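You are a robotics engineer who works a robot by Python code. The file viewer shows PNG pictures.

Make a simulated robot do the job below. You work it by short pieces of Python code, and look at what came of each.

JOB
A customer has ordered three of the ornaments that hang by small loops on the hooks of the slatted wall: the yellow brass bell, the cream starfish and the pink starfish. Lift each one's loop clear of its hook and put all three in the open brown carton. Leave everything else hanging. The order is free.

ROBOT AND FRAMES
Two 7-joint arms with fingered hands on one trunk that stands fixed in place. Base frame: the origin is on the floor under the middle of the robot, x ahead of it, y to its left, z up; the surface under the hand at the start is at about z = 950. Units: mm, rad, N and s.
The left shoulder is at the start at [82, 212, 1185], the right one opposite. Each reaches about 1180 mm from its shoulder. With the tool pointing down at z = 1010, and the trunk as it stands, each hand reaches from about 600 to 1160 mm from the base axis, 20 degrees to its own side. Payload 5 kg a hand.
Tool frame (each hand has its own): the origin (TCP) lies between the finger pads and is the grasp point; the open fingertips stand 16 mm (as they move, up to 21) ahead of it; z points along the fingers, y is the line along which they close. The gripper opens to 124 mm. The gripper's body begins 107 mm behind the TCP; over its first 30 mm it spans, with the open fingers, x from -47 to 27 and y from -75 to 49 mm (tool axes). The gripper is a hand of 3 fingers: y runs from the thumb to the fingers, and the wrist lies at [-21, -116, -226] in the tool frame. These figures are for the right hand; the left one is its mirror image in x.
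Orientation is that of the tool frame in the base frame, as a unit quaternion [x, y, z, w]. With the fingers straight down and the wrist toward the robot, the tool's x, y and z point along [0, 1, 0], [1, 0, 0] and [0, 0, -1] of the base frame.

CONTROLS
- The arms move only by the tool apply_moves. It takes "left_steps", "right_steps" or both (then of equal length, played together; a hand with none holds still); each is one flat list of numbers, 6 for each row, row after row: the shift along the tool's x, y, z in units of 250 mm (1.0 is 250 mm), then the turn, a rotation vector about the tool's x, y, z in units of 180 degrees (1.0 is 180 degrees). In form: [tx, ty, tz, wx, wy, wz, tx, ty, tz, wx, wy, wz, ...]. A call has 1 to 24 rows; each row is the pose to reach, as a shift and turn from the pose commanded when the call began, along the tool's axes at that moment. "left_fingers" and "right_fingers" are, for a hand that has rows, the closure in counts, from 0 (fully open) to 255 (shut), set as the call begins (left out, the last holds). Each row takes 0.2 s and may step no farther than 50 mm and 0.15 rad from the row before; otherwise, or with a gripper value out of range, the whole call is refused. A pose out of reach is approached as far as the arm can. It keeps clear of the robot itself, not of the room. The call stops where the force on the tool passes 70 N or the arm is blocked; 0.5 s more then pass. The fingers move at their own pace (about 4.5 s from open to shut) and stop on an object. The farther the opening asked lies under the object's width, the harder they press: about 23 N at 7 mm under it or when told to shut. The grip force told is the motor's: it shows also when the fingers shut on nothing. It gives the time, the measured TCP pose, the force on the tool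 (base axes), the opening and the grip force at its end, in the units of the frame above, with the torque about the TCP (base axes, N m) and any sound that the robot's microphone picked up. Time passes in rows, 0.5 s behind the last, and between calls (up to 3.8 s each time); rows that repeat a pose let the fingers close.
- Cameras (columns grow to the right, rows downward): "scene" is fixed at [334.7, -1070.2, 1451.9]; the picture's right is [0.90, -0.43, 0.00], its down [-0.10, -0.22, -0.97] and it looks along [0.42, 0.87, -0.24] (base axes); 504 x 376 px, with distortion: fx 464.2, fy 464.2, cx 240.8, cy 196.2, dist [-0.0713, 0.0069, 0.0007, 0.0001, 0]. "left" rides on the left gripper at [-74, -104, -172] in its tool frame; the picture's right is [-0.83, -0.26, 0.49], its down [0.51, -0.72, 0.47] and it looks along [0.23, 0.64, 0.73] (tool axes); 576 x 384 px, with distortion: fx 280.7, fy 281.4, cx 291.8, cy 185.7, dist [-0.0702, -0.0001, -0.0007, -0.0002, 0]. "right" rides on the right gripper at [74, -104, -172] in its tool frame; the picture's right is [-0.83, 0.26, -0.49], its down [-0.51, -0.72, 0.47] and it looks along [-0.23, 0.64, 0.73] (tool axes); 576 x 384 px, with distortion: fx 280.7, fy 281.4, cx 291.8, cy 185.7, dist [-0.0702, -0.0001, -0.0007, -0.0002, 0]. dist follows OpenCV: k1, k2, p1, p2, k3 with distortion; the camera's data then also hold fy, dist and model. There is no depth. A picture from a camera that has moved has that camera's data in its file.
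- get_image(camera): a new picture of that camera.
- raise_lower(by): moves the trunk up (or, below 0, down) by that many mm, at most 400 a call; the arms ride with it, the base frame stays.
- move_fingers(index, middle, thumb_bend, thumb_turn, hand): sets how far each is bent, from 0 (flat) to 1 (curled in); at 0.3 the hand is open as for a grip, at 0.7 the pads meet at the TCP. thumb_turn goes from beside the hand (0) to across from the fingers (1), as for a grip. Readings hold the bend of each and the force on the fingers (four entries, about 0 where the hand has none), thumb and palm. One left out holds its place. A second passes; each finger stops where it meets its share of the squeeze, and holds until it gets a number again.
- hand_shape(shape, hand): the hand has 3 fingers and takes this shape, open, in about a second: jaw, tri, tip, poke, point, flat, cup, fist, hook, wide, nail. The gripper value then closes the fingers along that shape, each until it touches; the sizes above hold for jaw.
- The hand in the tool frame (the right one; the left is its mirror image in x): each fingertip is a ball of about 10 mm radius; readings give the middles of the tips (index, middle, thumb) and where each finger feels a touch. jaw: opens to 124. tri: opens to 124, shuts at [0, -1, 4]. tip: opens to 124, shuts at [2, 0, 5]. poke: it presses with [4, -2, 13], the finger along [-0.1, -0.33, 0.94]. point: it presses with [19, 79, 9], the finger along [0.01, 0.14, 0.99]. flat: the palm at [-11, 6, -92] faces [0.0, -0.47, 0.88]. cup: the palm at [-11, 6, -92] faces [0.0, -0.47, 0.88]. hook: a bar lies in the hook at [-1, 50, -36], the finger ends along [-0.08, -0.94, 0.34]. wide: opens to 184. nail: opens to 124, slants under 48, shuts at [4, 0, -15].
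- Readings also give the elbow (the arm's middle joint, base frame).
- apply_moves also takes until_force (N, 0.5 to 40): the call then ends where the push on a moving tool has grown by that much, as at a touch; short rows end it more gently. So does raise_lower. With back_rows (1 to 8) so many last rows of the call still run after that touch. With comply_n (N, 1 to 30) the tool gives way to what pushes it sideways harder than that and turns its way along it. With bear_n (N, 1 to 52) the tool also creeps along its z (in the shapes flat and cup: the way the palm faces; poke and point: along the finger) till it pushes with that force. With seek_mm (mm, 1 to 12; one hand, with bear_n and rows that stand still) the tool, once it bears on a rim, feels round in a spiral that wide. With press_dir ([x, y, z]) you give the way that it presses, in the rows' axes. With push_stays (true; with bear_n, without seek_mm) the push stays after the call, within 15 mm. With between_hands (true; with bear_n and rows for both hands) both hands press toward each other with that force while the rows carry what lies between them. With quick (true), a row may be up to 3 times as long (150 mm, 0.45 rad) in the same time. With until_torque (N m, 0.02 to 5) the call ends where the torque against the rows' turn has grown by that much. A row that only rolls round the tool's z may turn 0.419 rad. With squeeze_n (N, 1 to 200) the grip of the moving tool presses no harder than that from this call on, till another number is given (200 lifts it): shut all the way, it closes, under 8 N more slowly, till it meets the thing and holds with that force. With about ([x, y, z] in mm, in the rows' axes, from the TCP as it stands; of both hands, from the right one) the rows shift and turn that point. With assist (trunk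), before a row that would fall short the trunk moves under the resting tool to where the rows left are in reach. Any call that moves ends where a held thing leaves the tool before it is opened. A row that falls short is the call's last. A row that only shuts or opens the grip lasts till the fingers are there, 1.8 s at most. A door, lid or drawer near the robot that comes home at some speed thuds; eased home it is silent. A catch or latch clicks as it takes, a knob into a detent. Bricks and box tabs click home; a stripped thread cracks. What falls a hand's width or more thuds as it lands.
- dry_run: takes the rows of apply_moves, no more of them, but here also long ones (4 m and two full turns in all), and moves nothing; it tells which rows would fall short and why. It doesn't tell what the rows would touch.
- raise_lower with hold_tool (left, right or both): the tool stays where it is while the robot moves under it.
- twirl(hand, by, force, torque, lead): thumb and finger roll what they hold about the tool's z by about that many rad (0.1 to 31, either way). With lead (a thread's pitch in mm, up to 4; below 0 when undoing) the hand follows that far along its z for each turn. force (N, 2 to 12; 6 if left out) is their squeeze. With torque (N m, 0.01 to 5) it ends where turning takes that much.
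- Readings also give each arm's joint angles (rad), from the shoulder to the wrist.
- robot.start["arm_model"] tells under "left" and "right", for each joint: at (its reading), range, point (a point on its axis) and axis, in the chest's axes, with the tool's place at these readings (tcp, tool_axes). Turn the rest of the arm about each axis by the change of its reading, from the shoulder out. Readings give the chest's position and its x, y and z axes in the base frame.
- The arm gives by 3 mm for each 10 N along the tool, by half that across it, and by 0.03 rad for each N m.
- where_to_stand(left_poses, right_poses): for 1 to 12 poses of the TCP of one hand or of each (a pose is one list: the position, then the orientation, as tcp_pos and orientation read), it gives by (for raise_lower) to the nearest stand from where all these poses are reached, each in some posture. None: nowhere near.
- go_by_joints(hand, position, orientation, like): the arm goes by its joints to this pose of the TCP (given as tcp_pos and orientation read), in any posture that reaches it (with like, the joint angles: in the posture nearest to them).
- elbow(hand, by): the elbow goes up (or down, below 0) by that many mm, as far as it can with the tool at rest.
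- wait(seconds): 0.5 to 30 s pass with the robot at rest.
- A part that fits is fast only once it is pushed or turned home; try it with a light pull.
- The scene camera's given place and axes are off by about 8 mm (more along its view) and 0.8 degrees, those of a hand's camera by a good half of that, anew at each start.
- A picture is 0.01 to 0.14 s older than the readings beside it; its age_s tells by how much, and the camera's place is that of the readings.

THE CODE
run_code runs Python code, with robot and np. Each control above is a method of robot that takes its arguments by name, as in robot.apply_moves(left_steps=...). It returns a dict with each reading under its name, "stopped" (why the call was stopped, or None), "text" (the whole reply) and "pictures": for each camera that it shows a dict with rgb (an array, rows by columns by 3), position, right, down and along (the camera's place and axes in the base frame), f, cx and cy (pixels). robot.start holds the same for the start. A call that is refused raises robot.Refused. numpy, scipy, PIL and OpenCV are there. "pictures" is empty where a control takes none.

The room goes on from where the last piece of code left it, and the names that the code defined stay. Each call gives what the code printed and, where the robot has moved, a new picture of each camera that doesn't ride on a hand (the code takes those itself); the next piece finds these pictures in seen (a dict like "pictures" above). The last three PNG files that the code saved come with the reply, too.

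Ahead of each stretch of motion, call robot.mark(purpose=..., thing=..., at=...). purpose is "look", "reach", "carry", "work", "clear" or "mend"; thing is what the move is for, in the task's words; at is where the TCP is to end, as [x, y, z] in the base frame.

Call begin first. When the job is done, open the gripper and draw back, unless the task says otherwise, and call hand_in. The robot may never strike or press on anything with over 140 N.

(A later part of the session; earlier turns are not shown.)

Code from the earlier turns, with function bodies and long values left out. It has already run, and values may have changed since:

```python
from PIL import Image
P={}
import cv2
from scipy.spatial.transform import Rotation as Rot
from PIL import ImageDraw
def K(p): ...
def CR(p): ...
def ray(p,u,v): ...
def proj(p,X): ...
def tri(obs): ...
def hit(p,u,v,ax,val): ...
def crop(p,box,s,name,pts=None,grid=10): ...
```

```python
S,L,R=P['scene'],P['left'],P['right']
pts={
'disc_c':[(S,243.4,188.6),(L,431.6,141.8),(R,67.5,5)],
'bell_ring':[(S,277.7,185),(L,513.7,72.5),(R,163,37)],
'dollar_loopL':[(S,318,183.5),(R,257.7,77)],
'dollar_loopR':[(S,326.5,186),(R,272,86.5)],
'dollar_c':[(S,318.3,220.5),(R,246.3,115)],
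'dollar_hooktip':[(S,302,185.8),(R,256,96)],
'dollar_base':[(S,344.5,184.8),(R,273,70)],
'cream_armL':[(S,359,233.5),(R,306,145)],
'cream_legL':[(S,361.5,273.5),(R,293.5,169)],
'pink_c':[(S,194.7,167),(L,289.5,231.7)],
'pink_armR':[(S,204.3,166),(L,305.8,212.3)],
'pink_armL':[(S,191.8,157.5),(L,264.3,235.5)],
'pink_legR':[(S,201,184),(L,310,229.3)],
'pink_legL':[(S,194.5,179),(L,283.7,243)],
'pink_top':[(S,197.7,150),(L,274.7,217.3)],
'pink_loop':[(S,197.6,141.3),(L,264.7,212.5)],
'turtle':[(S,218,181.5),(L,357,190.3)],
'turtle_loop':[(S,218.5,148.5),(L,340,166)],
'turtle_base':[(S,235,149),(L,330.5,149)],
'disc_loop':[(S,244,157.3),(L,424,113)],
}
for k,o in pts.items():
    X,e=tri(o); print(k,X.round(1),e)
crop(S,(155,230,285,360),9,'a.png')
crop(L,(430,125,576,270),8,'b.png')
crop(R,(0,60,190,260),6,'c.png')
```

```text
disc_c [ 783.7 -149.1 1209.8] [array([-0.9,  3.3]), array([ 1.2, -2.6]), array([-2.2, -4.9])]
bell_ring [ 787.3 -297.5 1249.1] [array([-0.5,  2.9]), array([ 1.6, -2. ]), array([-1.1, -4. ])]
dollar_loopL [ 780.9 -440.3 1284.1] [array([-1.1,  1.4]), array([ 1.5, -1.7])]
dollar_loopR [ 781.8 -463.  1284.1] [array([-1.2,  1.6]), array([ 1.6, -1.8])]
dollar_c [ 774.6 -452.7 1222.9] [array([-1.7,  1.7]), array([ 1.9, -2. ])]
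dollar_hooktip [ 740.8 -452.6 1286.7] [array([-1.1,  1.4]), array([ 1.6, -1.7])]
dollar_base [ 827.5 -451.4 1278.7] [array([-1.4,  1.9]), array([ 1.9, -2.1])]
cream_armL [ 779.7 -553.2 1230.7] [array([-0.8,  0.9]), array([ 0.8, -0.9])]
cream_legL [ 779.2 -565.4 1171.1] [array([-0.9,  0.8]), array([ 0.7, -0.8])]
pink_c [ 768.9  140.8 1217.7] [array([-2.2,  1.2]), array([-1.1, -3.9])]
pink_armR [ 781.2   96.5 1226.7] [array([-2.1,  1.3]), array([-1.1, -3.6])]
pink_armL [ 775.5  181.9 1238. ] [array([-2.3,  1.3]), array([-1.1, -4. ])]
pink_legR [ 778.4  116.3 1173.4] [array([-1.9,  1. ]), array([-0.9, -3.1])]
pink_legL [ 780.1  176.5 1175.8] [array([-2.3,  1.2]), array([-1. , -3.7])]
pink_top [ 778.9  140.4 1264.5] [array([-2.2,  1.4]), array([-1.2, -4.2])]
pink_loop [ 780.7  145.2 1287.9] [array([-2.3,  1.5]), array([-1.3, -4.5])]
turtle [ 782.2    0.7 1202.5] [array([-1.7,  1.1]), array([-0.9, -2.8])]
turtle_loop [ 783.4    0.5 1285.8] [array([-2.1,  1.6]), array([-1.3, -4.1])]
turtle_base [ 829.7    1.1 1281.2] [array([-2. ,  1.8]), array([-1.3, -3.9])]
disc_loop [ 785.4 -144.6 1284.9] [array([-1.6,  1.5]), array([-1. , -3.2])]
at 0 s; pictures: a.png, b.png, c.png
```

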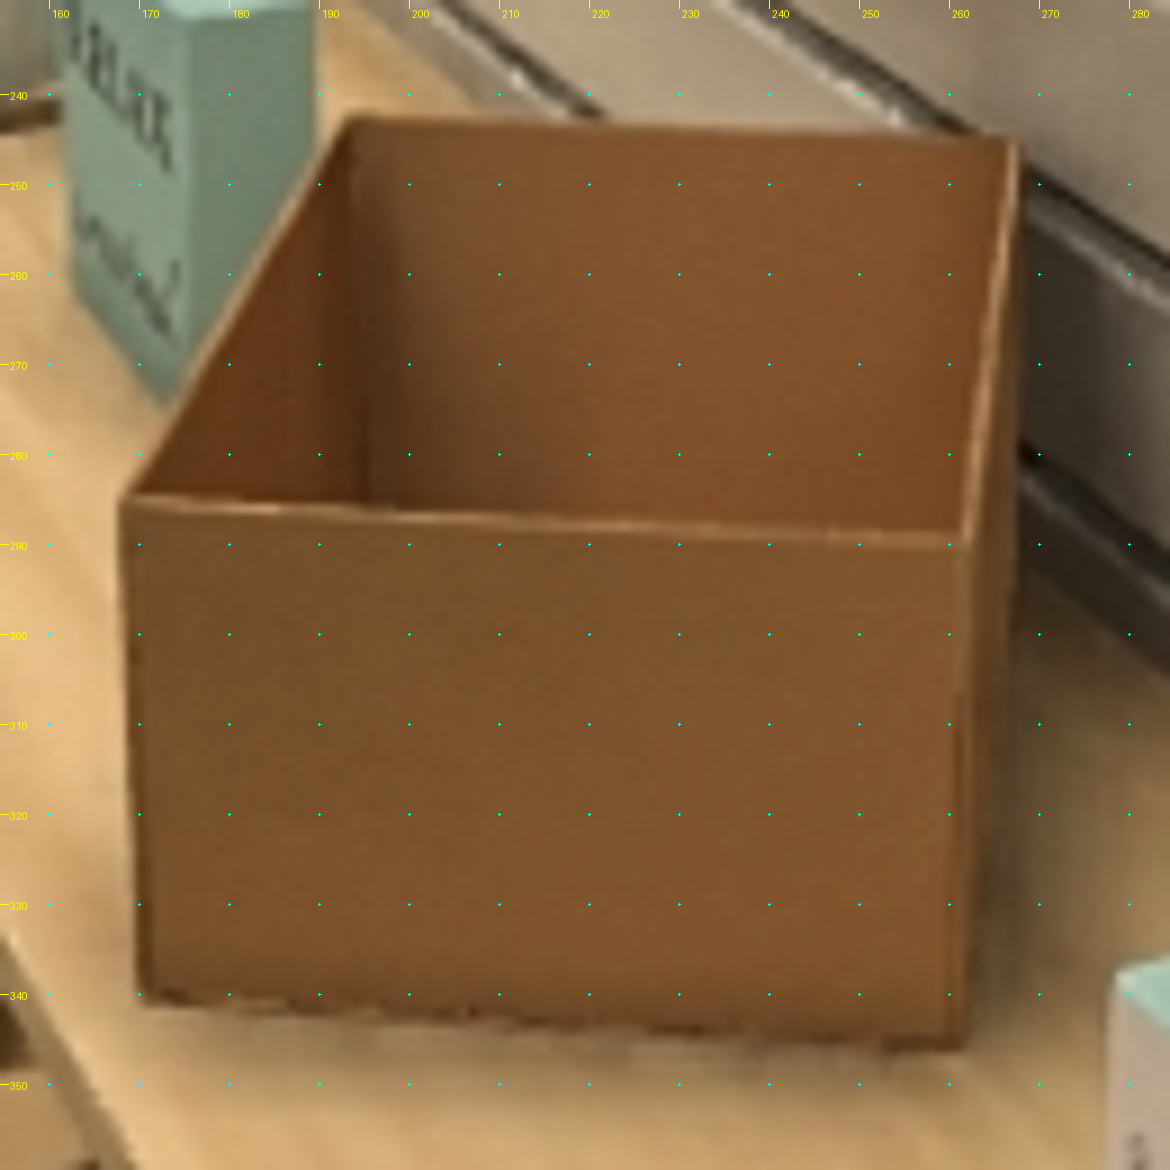

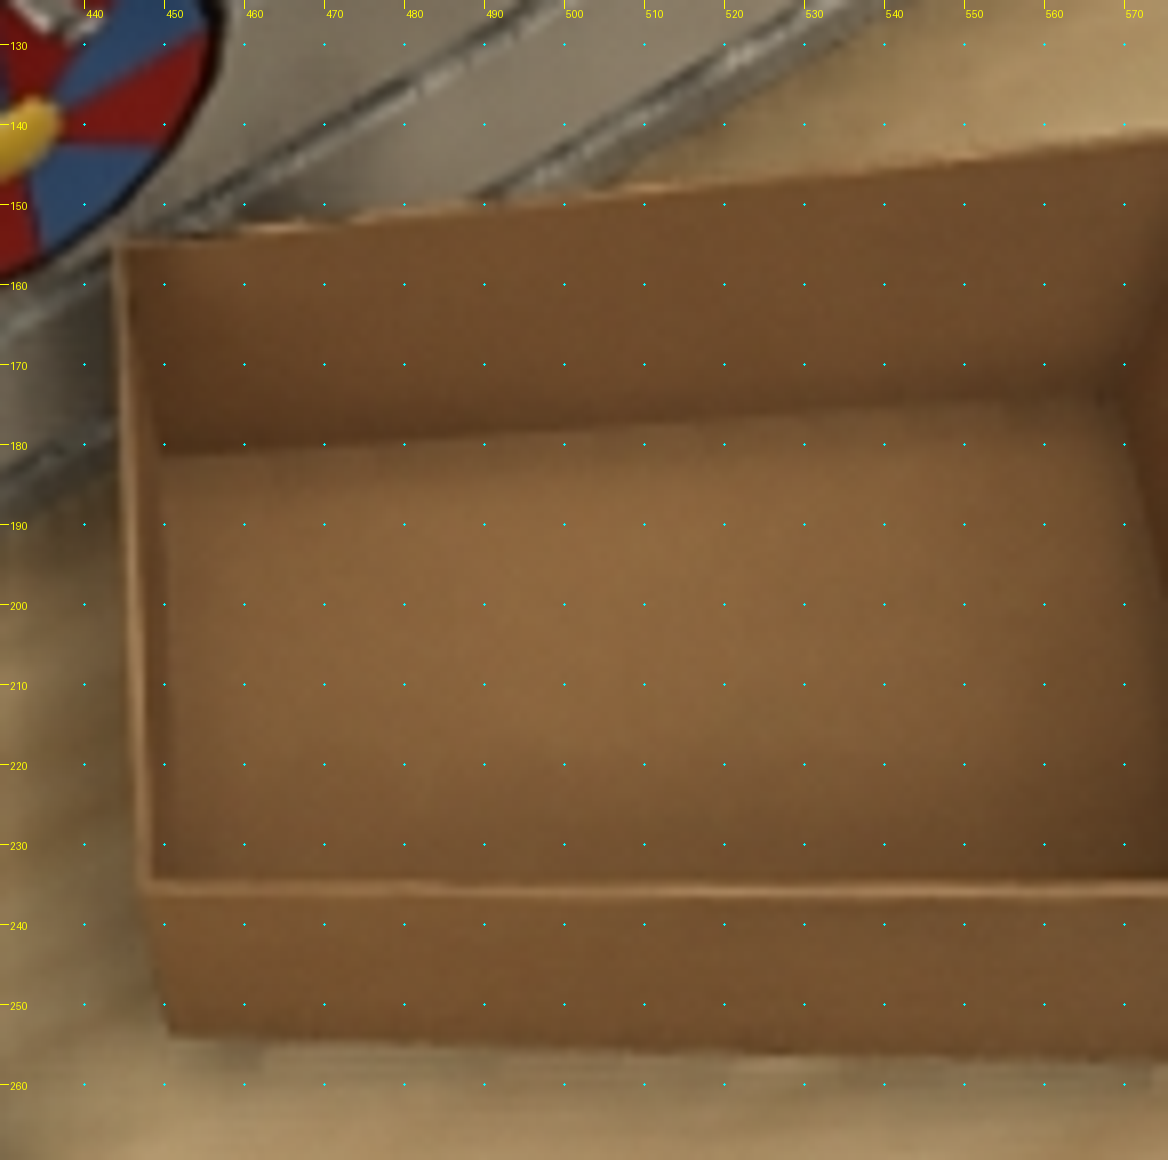

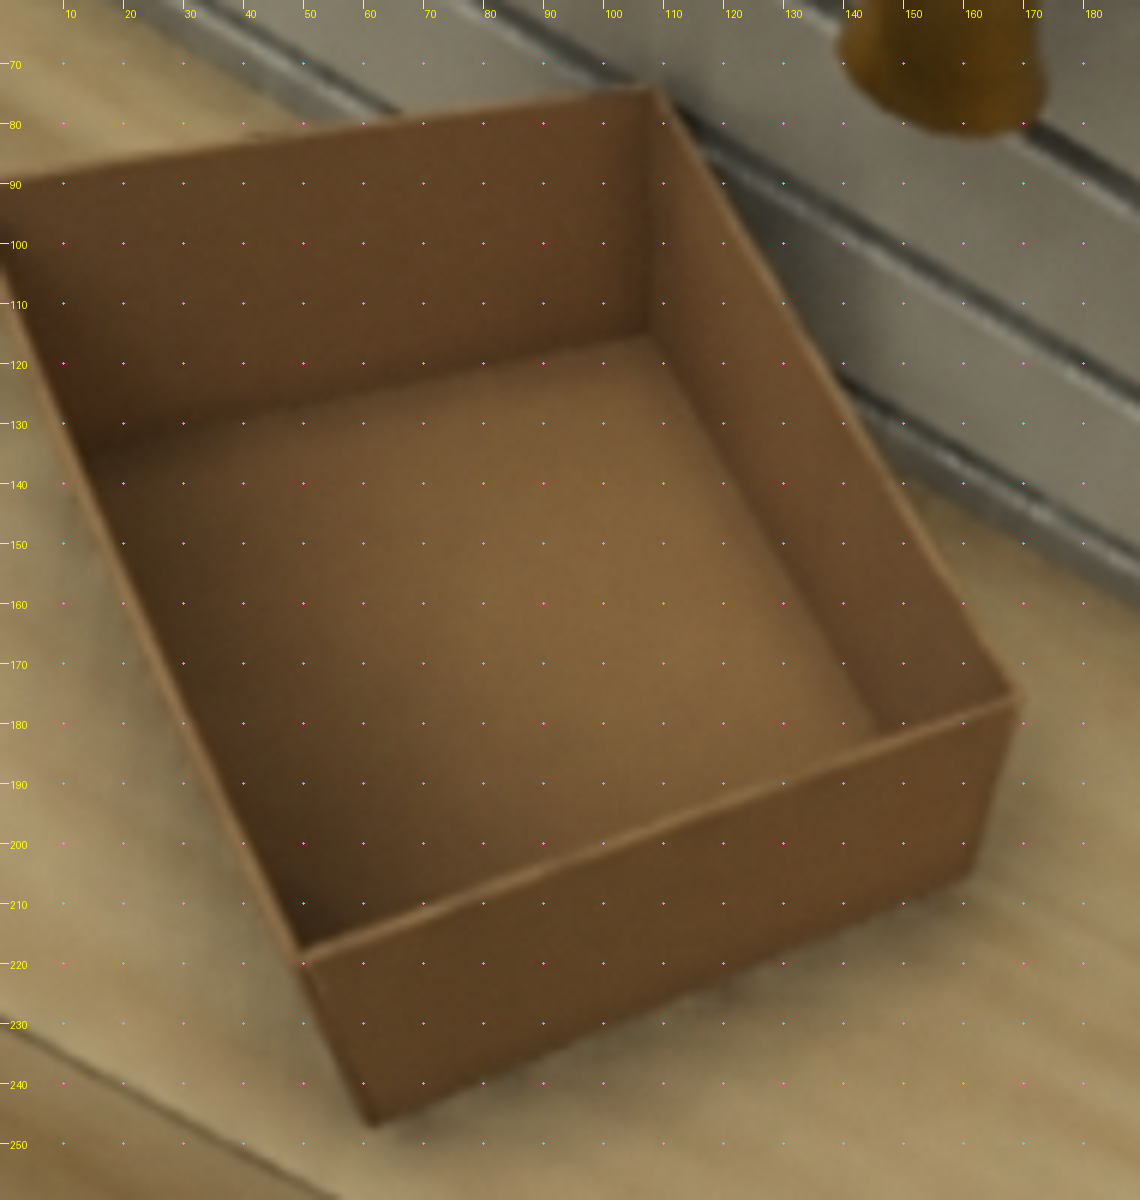

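```python
from scipy.optimize import least_squares
for c in P: P[c]['cam']=c
pts.update({
'box_FL':[(S,193.5,242.7),(L,447.7,235.2)],
'box_BL':[(S,267.3,245.3),(L,444.3,155),(R,108.5,74)],
'box_BR':[(S,262,289.5),(R,169,175.5)],
'box_FR':[(S,168.3,285),(R,49.5,219.5)],
'box_FRb':[(S,170,341),(R,61.5,247.5)],
'box_BRb':[(S,261.7,346.3),(R,161.3,204.7)],
'box_BLin':[(L,449.5,181.7),(R,107.3,115)],
})
def corr(p,C):
    e=C[p['cam']]; q=dict(p); M=CR(p)
    q['position']=np.array(p['position'])+M.T@e[:3]
    M2=Rot.from_rotvec(e[3:]).as_matrix().T@M
    q['right'],q['down'],q['along']=M2
    return q
cams=['scene','left','right']
sig={'scene':np.array([5,5,8,.009,.009,.009]),'left':np.array([3,3,4,.005,.005,.005]),'right':np.array([3,3,4,.005,.005,.005])}
def bundle(pts,extra=None,known=[],px=0.6):
    names=list(pts); X0=np.array([tri(pts[k])[0] for k in names])
    def unpack(x):
        C={c:x[6*i:6*i+6]*sig[c] for i,c in enumerate(cams)}
        return C,dict(zip(names,x[18:].reshape(-1,3)))
    def f(x):
        C,X=unpack(x); r=[x[:18]]; cache={}
        def cp(p):
            if id(p) not in cache: cache[id(p)]=corr(p,C)
            return cache[id(p)]
        for k in names:
            for p,u,v in pts[k]:
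                r.append((proj(cp(p),X[k])[0]-[u,v])/px)
        for p,u,v,Xk,s in known:
            r.append((proj(cp(p),Xk)[0]-[u,v])/s)
        if extra: r.append(np.array(extra(X),float))
        return np.concatenate(r)
    s=least_squares(f,np.concatenate([np.zeros(18),X0.ravel()]),loss='soft_l1',f_scale=2)
    C,X=unpack(s.x)
    cov=np.linalg.inv(s.jac.T@s.jac); sd=np.sqrt(np.diag(cov))[18:].reshape(-1,3)
    return C,X,dict(zip(names,sd))
def extra(X):
    z=[X[k][2] for k in ['box_FL','box_BL','box_BR','box_FR']]
    r=list((np.array(z)-np.mean(z))/1.0)
    z=[X[k][2] for k in ['pink_loop','turtle_loop','disc_loop','dollar_loopL','dollar_loopR']]
    r+=list((np.array(z)-np.mean(z))/1.0)
    r+=list((X['box_FR']-X['box_FRb'])[:2]/2)+list((X['box_BR']-X['box_BRb'])[:2]/2)
    return r
C,X,SD=bundle(pts,extra)
print(C)
for k in X: print(k,X[k].round(1),SD[k].round(1),[(proj(corr(p,C),X[k])[0]-[u,v]).round(1) for p,u,v in pts[k]])
st=robot.start
def tips(r,h):
    Rm=Rot.from_quat(r[h+'_orientation']).as_matrix(); return np.array(r[h+'_tcp_pos'])+np.array(r[h+'_fingertips'])@Rm.T
crop(corr(S,C),(90,40,300,200),6,'a.png',pts=np.vstack([tips(st,'right'),tips(st,'left')]))
crop(corr(L,C),(200,130,380,384),5,'b.png',pts=tips(st,'left'))
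crop(corr(R,C),(220,130,400,384),5,'c.png',pts=tips(st,'right'))
```

```text
{'scene': array([ 0.872,  0.055, -6.495, -0.01 , -0.005, -0.006]), 'left': array([ 0.966, -0.98 , -0.189,  0.   ,  0.001,  0.005]), 'right': array([-2.143, -0.778, -0.926,  0.004, -0.004,  0.001])}
disc_c [ 782.  -147.9 1206. ] [3.9 3.2 3.9] [array([0.3, 0.1]), array([ 0.1, -0.2]), array([-0.3,  0. ])]
bell_ring [ 785.3 -296.4 1246.4] [3.8 3.  3.6] [array([ 0.1, -0.3]), array([-0. ,  0.1]), array([0. , 0.1])]
dollar_loopL [ 784.5 -434.9 1278.1] [3.8 2.8 3.5] [array([ 0.1, -0.2]), array([-0.1,  0.1])]
dollar_loopR [ 785.3 -458.  1278.1] [3.8 2.9 3.5] [array([-0.,  0.]), array([ 0., -0.])]
dollar_c [ 779.  -447.2 1214.9] [3.8 3.  3.9] [array([-0.4,  0.4]), array([ 0.4, -0.4])]
dollar_hooktip [ 743.9 -447.5 1280.6] [3.6 2.8 3.4] [array([ 0.2, -0.2]), array([-0.1,  0.1])]
dollar_base [ 831.6 -446.1 1272.6] [4.2 3.  3.6] [array([-0.3,  0.4]), array([ 0.3, -0.3])]
cream_armL [ 784.  -549.7 1223.9] [3.8 3.3 3.8] [array([ 0.2, -0.3]), array([-0.3,  0.3])]
cream_legL [ 784.3 -562.1 1162.6] [3.8 3.4 4.1] [array([ 0.2, -0.2]), array([-0.2,  0.2])]
pink_c [ 768.5  143.9 1206.4] [4.6 5.  4.7] [array([-0.1,  0.1]), array([-0. , -0.1])]
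pink_armR [ 780.5   98.2 1216.4] [4.6 4.5 4.5] [array([ 0., -0.]), array([0., 0.])]
pink_armL [ 775.4  185.9 1226.6] [4.8 5.5 4.6] [array([-0.1,  0. ]), array([-0., -0.])]
pink_legR [ 778.2  118.7 1161.9] [4.6 4.9 4.9] [array([ 0.2, -0.1]), array([0. , 0.1])]
pink_legL [ 780.1  180.5 1163.3] [4.9 5.5 5.1] [array([-0.2,  0.1]), array([-0. , -0.1])]
pink_top [ 778.2  143.1 1254.3] [4.7 4.9 4.3] [array([-0.1,  0.1]), array([-0. , -0.1])]
pink_loop [ 779.8  147.8 1278.1] [4.5 4.8 3.7] [array([-0.2,  0.1]), array([-0. , -0.1])]
turtle [ 781.2    0.5 1193.3] [4.3 3.8 4.4] [array([ 0.4, -0.2]), array([0.1, 0.3])]
turtle_loop [ 781.4    0.2 1278. ] [4.2 3.6 3.6] [array([-0.3,  0.1]), array([-0.1, -0.2])]
turtle_base [ 827.6    0.7 1273.5] [4.6 3.7 3.9] [array([-0.2,  0.2]), array([-0.1, -0.2])]
disc_loop [ 783.3 -146.3 1278.3] [3.9 3.1 3.6] [array([ 0.1, -0. ]), array([0. , 0.1])]
box_FL [ 675.8  -97.4 1075.1] [3.6 3.5 4.8] [array([-0. , -0.2]), array([ 0.1, -0. ])]
box_BL [ 825.5 -187.2 1075.5] [4.4 3.4 4.8] [array([ 0.3, -0.1]), array([0.1, 0.2]), array([-0.,  0.])]
box_BR [ 703.8 -388.1 1075.4] [3.5 2.9 4.7] [array([-0.3,  0.3]), array([ 0.5, -0.4])]
box_FR [ 553.4 -297.9 1075.5] [2.9 2.9 4.7] [array([-0.2,  0.1]), array([ 0. , -0.1])]
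box_FRb [ 552.6 -297.7  956.8] [3.1 3.1 5.9] [array([0.1, 0. ]), array([-0., -0.])]
box_BRb [ 705.1 -389.5  957.6] [3.7 3.1 5.8] [array([-0.1, -0. ]), array([-0.2,  0. ])]
box_BLin [ 822.6 -188.4  963.3] [5.  3.6 6.6] [array([0., 0.]), array([ 0., -0.])]
at 0 s; pictures: a.png, b.png, c.png
```

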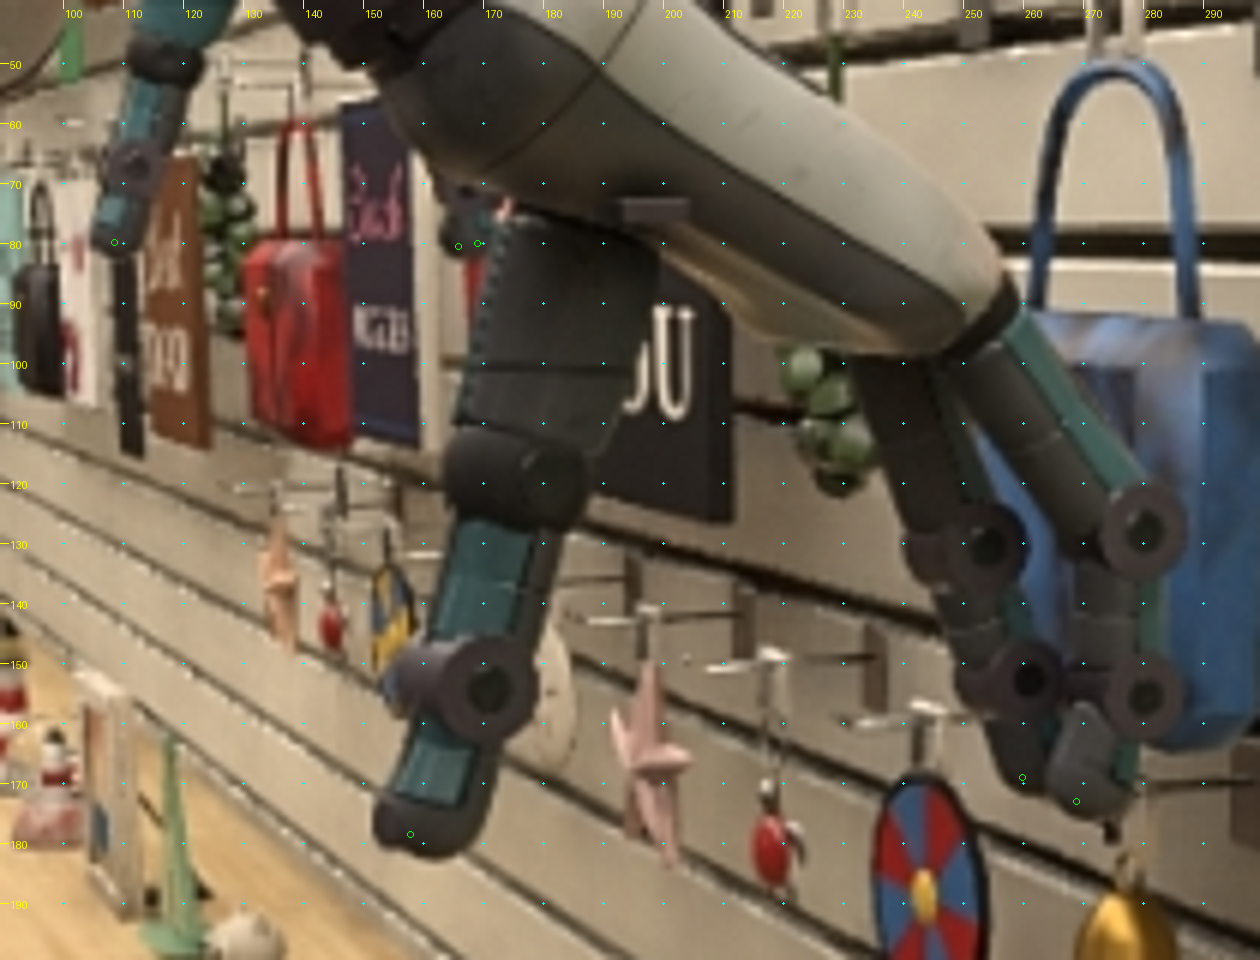

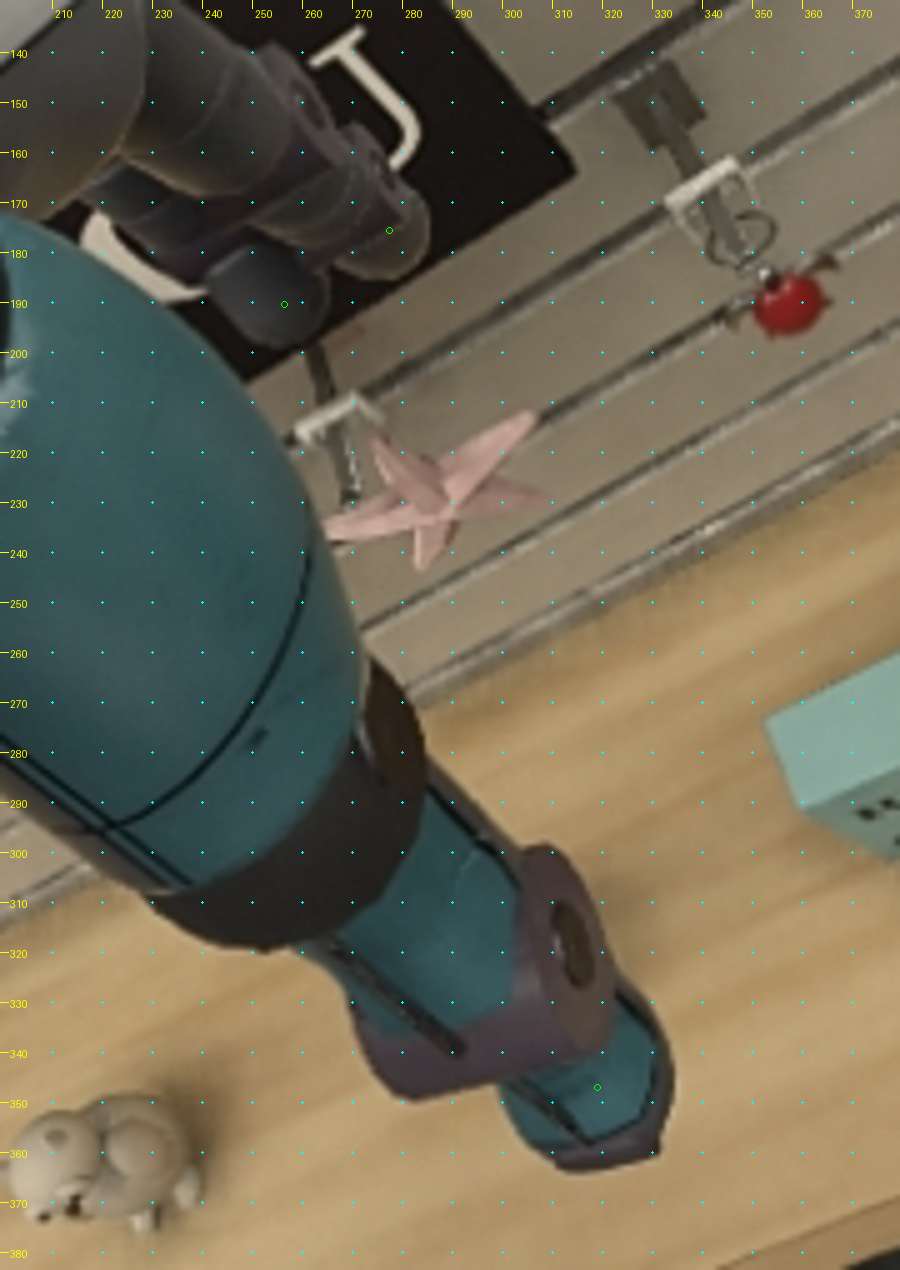

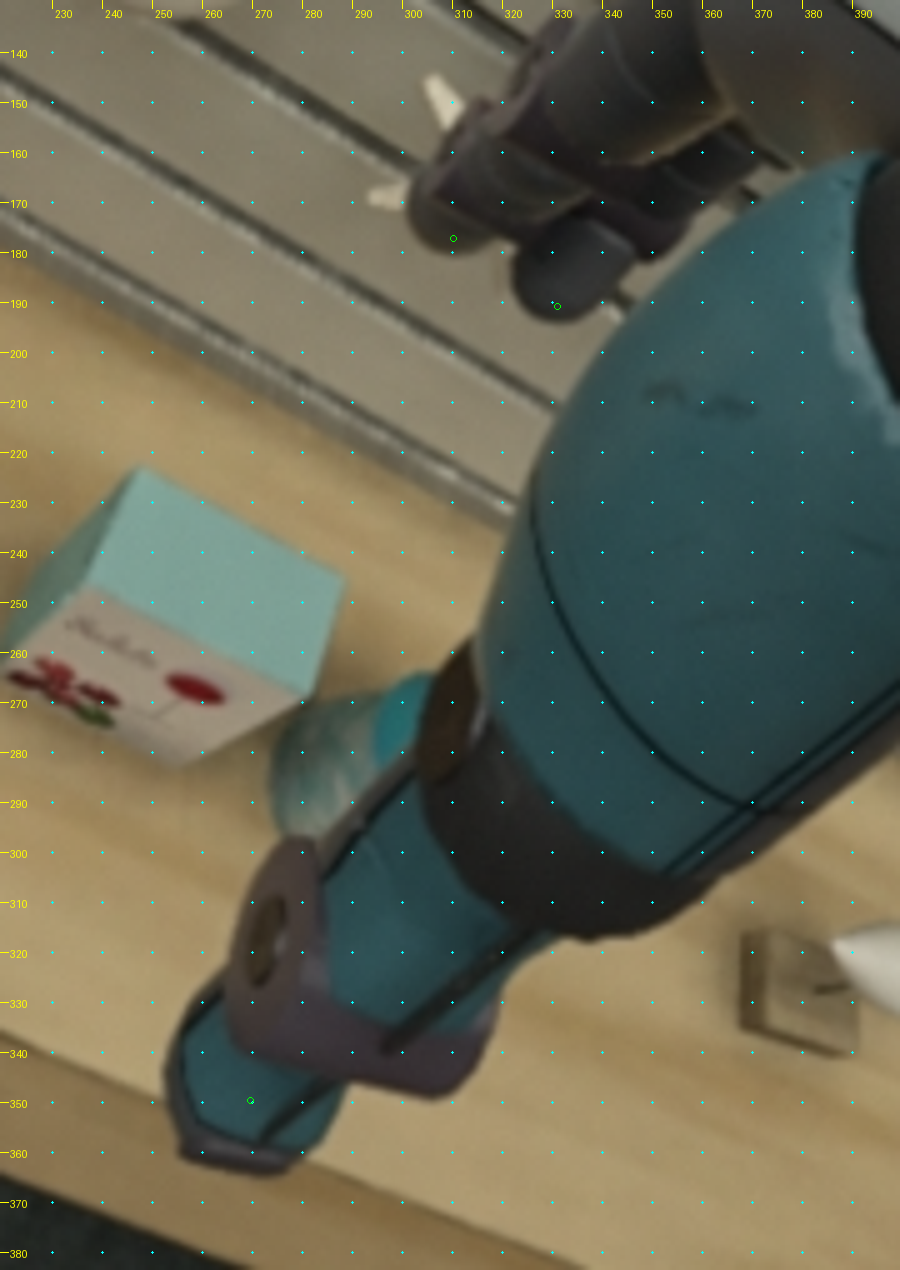

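```python
tr,tl=tips(st,'right'),tips(st,'left')
known=[(S,271,167.8,tr[1],1.5),(S,262,163.8,tr[0],2),(S,160,174,tr[2],2),(S,108.5,77.5,tl[2],1.5),(S,167,78,tl[0],2),
(L,255,188.5,tl[1],1.5),(L,275.2,175.2,tl[0],1.5),(L,317,346.5,tl[2],2.5),
(R,332.5,183.5,tr[1],1.5),(R,311.5,169.5,tr[0],1.5),(R,269.8,347,tr[2],2.5)]
C,X,SD=bundle(pts,extra,known)
print(C)
for k in X: print(k,X[k].round(1),SD[k].round(1),[(proj(corr(p,C),X[k])[0]-[u,v]).round(1) for p,u,v in pts[k]])
print([(proj(corr(p,C),Xk)[0]-[u,v]).round(1) for p,u,v,Xk,s in known])
Sc,Lc,Rc=corr(S,C),corr(L,C),corr(R,C)
xm=(X['cream_armL'][0]+X['cream_legL'][0])/2
for n,(u,v) in dict(top=(384,224),armL=(359,233.5),armR=(405.5,260),legL=(361.5,273.5),legR=(390,291),loopL=(378,204.5),loopR=(390,208.5),loopLb=(377.3,220.5),loopRb=(388.7,225.5)).items():
    print('cream',n,hit(Sc,u,v,0,xm).round(1))
yc=hit(Sc,384,206.5,0,xm)[1]
for n,(u,v) in dict(base=(408,206),mid=(384,209.6),bend=(367.5,211.5),tip=(361.5,208.3),front=(373.5,257)).items():
    print('hook',n,hit(Sc,u,v,1,yc).round(1))
yb=X['bell_ring'][1]
for n,(u,v) in dict(rimL=(264.5,213),rimR=(289.5,213),top=(277.5,188),shL=(268.8,196),shR=(285.6,196),midL=(267.3,206),midR=(287,206)).items():
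    o,d=ray(Sc,u,v); nn=X['bell_ring']-o; nn[2]=0; print('bell',n,(o+d*((X['bell_ring']-o)@nn)/(d@nn)).round(1))
print('bell hook tip',tri([(Lc,536.7,68),(Rc,153.5,29)]))
```

```text
{'scene': array([-3.178,  5.689, -9.766, -0.011, -0.001, -0.004]), 'left': array([ 2.257,  0.007,  0.871, -0.001,  0.003,  0.01 ]), 'right': array([-2.392,  3.974,  2.545,  0.001, -0.006,  0.003])}
disc_c [ 781.9 -149.4 1199.8] [1.8 1.7 1.9] [array([0.4, 0.1]), array([ 0.1, -0.1]), array([-0.3,  0. ])]
bell_ring [ 784.6 -298.8 1240.4] [1.9 1.6 1.7] [array([ 0.2, -0.3]), array([0. , 0.3]), array([0. , 0.1])]
dollar_loopL [ 782.7 -437.9 1272.2] [2.1 1.3 1.6] [array([ 0.1, -0.2]), array([-0.1,  0.1])]
dollar_loopR [ 783.5 -461.  1272.2] [2.  1.3 1.6] [array([-0.,  0.]), array([ 0., -0.])]
dollar_c [ 777.2 -450.  1208.9] [2.1 1.4 2. ] [array([-0.4,  0.4]), array([ 0.3, -0.4])]
dollar_hooktip [ 742.  -450.5 1274.9] [1.9 1.2 1.6] [array([ 0.2, -0.2]), array([-0.2,  0.2])]
dollar_base [ 830.  -449.1 1266.6] [2.4 1.4 1.8] [array([-0.3,  0.5]), array([ 0.3, -0.3])]
cream_armL [ 781.9 -552.6 1217.8] [2.1 1.5 1.8] [array([ 0.2, -0.3]), array([-0.3,  0.3])]
cream_legL [ 782.2 -564.8 1156.2] [2.1 1.6 2.1] [array([ 0.2, -0.2]), array([-0.2,  0.2])]
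pink_c [ 770.3  145.1 1199.8] [2.5 2.6 2.8] [array([-0.1,  0.1]), array([-0. , -0.1])]
pink_armR [ 782.2   98.8 1210. ] [2.4 2.2 2.6] [array([ 0., -0.]), array([0., 0.])]
pink_armL [ 777.6  187.7 1220.1] [2.7 2.9 2.9] [array([-0.1,  0. ]), array([-0. , -0.1])]
pink_legR [ 779.7  119.6 1155.1] [2.5 2.5 2.9] [array([ 0.1, -0.1]), array([0. , 0.1])]
pink_legL [ 782.1  182.1 1156.4] [2.7 3.  3.2] [array([-0.2,  0.1]), array([-0. , -0.2])]
pink_top [ 780.3  144.3 1248. ] [2.5 2.5 2.6] [array([-0.1,  0. ]), array([-0., -0.])]
pink_loop [ 781.9  148.9 1272.1] [2.3 2.2 1.8] [array([-0.1, -0. ]), array([-0. , -0.1])]
turtle [ 782.1    0.2 1186.8] [2.2 1.9 2.5] [array([ 0.4, -0.2]), array([0.1, 0.3])]
turtle_loop [ 782.6   -0.2 1272.1] [2.  1.6 1.8] [array([-0.2, -0. ]), array([-0. , -0.1])]
turtle_base [ 829.1    0.1 1267.5] [2.3 1.8 2.2] [array([-0.1,  0.1]), array([-0. , -0.1])]
disc_loop [ 783.6 -147.9 1272.4] [1.8 1.6 1.7] [array([ 0.3, -0.1]), array([0.1, 0.2])]
box_FL [ 675.   -97.9 1068.5] [1.9 1.9 2.4] [array([-0.2, -0.2]), array([ 0. , -0.2])]
box_BL [ 824.9 -188.8 1068.8] [2.3 1.9 2.4] [array([ 0.2, -0.1]), array([0.1, 0.2]), array([-0., -0.])]
box_BR [ 702.  -390.1 1068.9] [1.9 1.5 2.4] [array([-0.3,  0.3]), array([ 0.4, -0.3])]
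box_FR [ 551.5 -299.2 1069.2] [1.4 1.7 2.5] [array([-0.1,  0.3]), array([-0.1, -0. ])]
box_FRb [ 550.5 -298.9  950.4] [1.7 2.  3.5] [array([0.1, 0. ]), array([ 0., -0.])]
box_BRb [ 703.2 -391.3  950.6] [2.1 1.8 3.4] [array([-0.1, -0. ]), array([-0.1,  0. ])]
box_BLin [ 821.7 -189.5  956.1] [3.1 2.2 4.3] [array([-0., -0.]), array([-0.,  0.])]
[array([-1.2,  0.7]), array([-1.2,  0.9]), array([-0.4, -0.2]), array([-0.2,  0.2]), array([ 1.6, -0.1]), array([-0.7,  0.7]), array([ 0.1, -1. ]), array([ 0.3, -0.5]), array([-0. ,  1.3]), array([-0.2,  1.4]), array([ 0.8, -2.5])]
cream top [ 782.  -603.6 1247.5]
cream armL [ 782.  -552.  1217.2]
cream armR [ 782.  -650.3 1209.7]
cream legL [ 782.  -564.6 1155.8]
cream legR [ 782.  -627.5 1153.7]
cream loopL [ 782.  -588.2 1272.4]
cream loopR [ 782.  -612.7 1272.7]
cream loopLb [ 782.  -589.5 1248.7]
cream loopRb [ 782. -613. 1248.]
hook base [ 828.8 -600.6 1267.7]
hook mid [ 782.5 -600.6 1267.9]
hook bend [ 752.4 -600.6 1268.9]
hook tip [ 741.2 -600.6 1274.9]
hook front [ 770.2 -600.6 1198.2]
bell rimL [ 762.3 -285.8 1180.9]
bell rimR [ 805.8 -311.3 1182.3]
bell top [ 784.  -298.5 1233.6]
bell shL [ 769.3 -289.8 1216.7]
bell shR [ 798.2 -306.8 1217.5]
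bell midL [ 767.  -288.5 1195.8]
bell midR [ 801.1 -308.5 1196.8]
bell hook tip (array([ 748.876, -302.375, 1269.95 ]), [array([-0.1, -0.4]), array([-0.3,  0.3])])
at 0 s; pictures: none, as the robot has not moved
```

```python
from scipy.spatial.transform import Slerp, RotationSpline
from scipy.interpolate import PchipInterpolator
D=np.deg2rad
def Ryz(y,z):
    z=np.array(z,float);z/=np.linalg.norm(z);y=np.array(y,float);y-=z*(y@z);y/=np.linalg.norm(y)
    return Rot.from_matrix(np.array([np.cross(y,z),y,z]).T)
def Rh(h,pitch=0,yaw=0,roll=0):
    # tool toward the wall, thumb inward; roll about base x (+: right side down), pitch down, then yaw about base z
    R0=Ryz([0,-1 if h=='right' else 1,0],[1,0,0])
    return Rot.from_euler('z',D(yaw))*Rot.from_euler('y',D(pitch))*Rot.from_euler('x',D(roll))*R0
cmd={h:(np.array(st[h+'_tcp_pos'],float),Rot.from_quat(st[h+'_orientation'])) for h in ['left','right']}
last=st
def meas(r,h): return np.array(r[h+'_tcp_pos'],float),Rot.from_quat(r[h+'_orientation'])
def rows(base,poses):
    p0,R0=base; out=[]
    for p,Rm in poses:
        out+=list(R0.inv().apply(np.array(p,float)-p0)/250)+list((R0.inv()*Rm).as_rotvec()/np.pi)
    return [float(v) for v in out]
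def path(start,wps,mm=35,rad=0.12,n=None,ease=True):
    W=[start]+[(np.array(p,float),r) for p,r in wps]
    t=[0]
    for a,b in zip(W[:-1],W[1:]): t.append(t[-1]+max(np.linalg.norm(b[0]-a[0])/mm,(a[1].inv()*b[1]).magnitude()/rad,1e-3))
    t=np.array(t); fp=PchipInterpolator(t,np.array([w[0] for w in W]))
    q=np.array([w[1].as_quat() for w in W])
    for i in range(1,len(q)):
        if q[i]@q[i-1]<0:q[i]*=-1
    fq=PchipInterpolator(t,q)
    tt=np.linspace(0,t[-1],600); pp=fp(tt); rr=Rot.from_quat(fq(tt))
    ds=np.maximum(np.linalg.norm(np.diff(pp,axis=0),axis=1)/mm,(rr[:-1].inv()*rr[1:]).magnitude()/rad)
    s=np.concatenate([[0],np.cumsum(ds)])
    if n is None: n=int(np.ceil(s[-1]+(1.4 if ease else 0)))
    w=np.ones(n)
    if ease and n>=4: w[0]=w[-1]=.45; w[1]=w[-2]=.85
    ti=np.interp(np.cumsum(w)/w.sum()*s[-1],s,tt)
    return [(fp(x),Rot.from_quat(fq(x))) for x in ti]
def show(r,h):
    print('t',r['time_s'],'stopped',r['stopped'])
    for k in r:
        if k.startswith(h) : print('  ',k,r[k])
    for k in r:
        if not k.startswith(('left','right','chest','trunk')) and k not in('text','pictures','stopped','time_s'): print('  ',k,r[k])
    p,Rm=meas(r,h); print('   off cmd',(p-cmd[h][0]).round(1),(Rm*cmd[h][1].inv()).as_rotvec().round(3))
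def go(plan,fingers={},**kw):
    global last
    n=len(next(iter(plan.values())))
    for i in range(0,n,24):
        a={h+'_steps':rows(cmd[h],ps[i:i+24]) for h,ps in plan.items()}
        if i==0: a.update({h+'_fingers':int(v) for h,v in fingers.items()})
        r=robot.apply_moves(**a,**kw); last=r
        for h,ps in plan.items():
            cmd[h]=meas(r,h) if r['stopped'] else ps[i:i+24][-1]
        if r['stopped']: break
    for h in plan: show(r,h)
    return r
def dry(h,poses):
    r=robot.dry_run(**{h+'_steps':rows(cmd[h],poses)}); print(r['text']); return r
def pic(c):
    p=robot.get_image(camera=c)['pictures'][c]; p['cam']=c; return p
bc=np.mean([X[k] for k in['box_FL','box_BL','box_BR','box_FR']],0); 
bl=(X['box_FL']-X['box_FR']+X['box_BL']-X['box_BR'])/2; bs=(X['box_BL']-X['box_FL']+X['box_BR']-X['box_FR'])/2
print(bc,np.linalg.norm(bl),np.linalg.norm(bs)); bl[2]=bs[2]=0; bl/=np.linalg.norm(bl); bs/=np.linalg.norm(bs); print(bl,bs)
def inbox(l,s,z): 
    p=bc+l*bl+s*bs; p[2]=z; return p
Rg=Rh('right',0,0,6.5)
seq=[([690,-604,1190],Rg),([774,-604,1186],Rg),([700,-604,1200],Rg),([640,-420,1170],Rh('right',50,30)),(inbox(-55,0,1120),Rh('right',90,59)),(inbox(-55,0,975),Rh('right',90,59)),(inbox(-55,0,1120),Rh('right',90,59)),([690,-300,1207],Rh('right',10,0)),([774,-300,1207],Rh('right',10,0))]
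r=dry('right',seq); print(r.keys())
Rgl=Rh('left',0,0,-3)
seq=[([690,150,1190],Rgl),([774,150,1186],Rgl),([700,150,1200],Rgl),([650,0,1190],Rh('left',50,-30)),(inbox(50,0,1120),Rh('left',90,-60)),(inbox(50,0,975),Rh('left',90,-60)),(inbox(50,0,975),Rh('left',90,-121))]
r=dry('left',seq)
```

```text
[ 688.379 -243.978 1068.844] 236.01003330058114 175.58389430461534
[0.522 0.853 0.   ] [ 0.856 -0.518  0.   ]
every row is in reach
right fingertips at the last pose, as now bent (base frame): [[779.0, -370.0, 1215.0], [776.0, -371.0, 1190.0], [776.0, -227.0, 1207.0]]
dict_keys(['stopped', 'text', 'every row is in reach', 'right fingertips at the last pose, as now bent (base frame)', 'pictures'])
every row is in reach
left fingertips at the last pose, as now bent (base frame): [[769.0, -246.0, 971.0], [782.0, -225.0, 969.0], [651.0, -165.0, 973.0]]
at 0 s; pictures: scene
```

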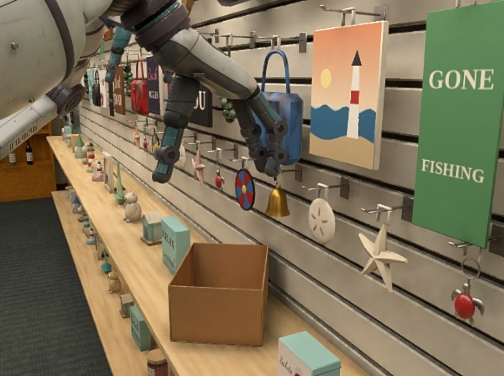

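```python
robot.mark(purpose='reach',thing='cream starfish',at=[774,-604,1186])
ps=path(cmd['right'],[([640,-598,1198],Slerp([0,1],Rot.concatenate([cmd['right'][1],Rg]))(0.93)),([700,-604,1186],Rg)])
print(len(ps))
r=go({'right':ps},{'right':20})
R1=pic('right'); S1=pic('scene')
star=np.array([[782,-603.6,1247.5],[782,-552,1217.2],[782,-650.3,1209.7],[782,-564.6,1155.8],[782,-627.5,1153.7],[782,-588.2,1272.4],[782,-612.7,1272.7],[770.2,-600.6,1198.2],[741.2,-600.6,1274.9],[752.4,-600.6,1268.9]])
crop(corr(R1,C),(0,0,576,384),3,'a.png',pts=np.vstack([star,tips(r,'right')]),grid=0)
crop(corr(R1,C),(150,160,350,360),6,'b.png',pts=np.vstack([star,tips(r,'right')]))
crop(corr(S1,C),(220,170,450,360),6,'c.png',pts=np.vstack([star,tips(r,'right')]))
```

```text
20
t 4.8 stopped None
   right_tcp_pos [700.0, -603.5, 1185.6]
   right_orientation [0.707, -0.041, 0.705, -0.041]
   right_ft_force [0.2, -0.6, -0.6]
   right_wrist_torque [-0.01, 0.02, 0.03]
   right_gripper_width 115.7
   right_grasp_force 0.1
   right_shape jaw
   right_bend [0.34, 0.33, 0.33, 0.98]
   right_finger forces [0.1, 0.0, 0.0, 0.0, 0.0, 0.0]
   right_fingertips [[7.7, 61.3, 7.5], [-16.8, 67.3, 4.9], [0.3, -67.9, 3.5]]
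   right_joint angles [1.014, 0.241, 0.571, 2.208, -0.038, -1.232, 1.611]
   right_elbow [317.8, -343.2, 788.7]
   right joints allow a turn about the tool's z of [1.047, -5.934]
   off cmd [-0.   0.5 -0.4] [0.003 0.003 0.   ]
at 5 s; pictures: scene, a.png, b.png, c.png
```

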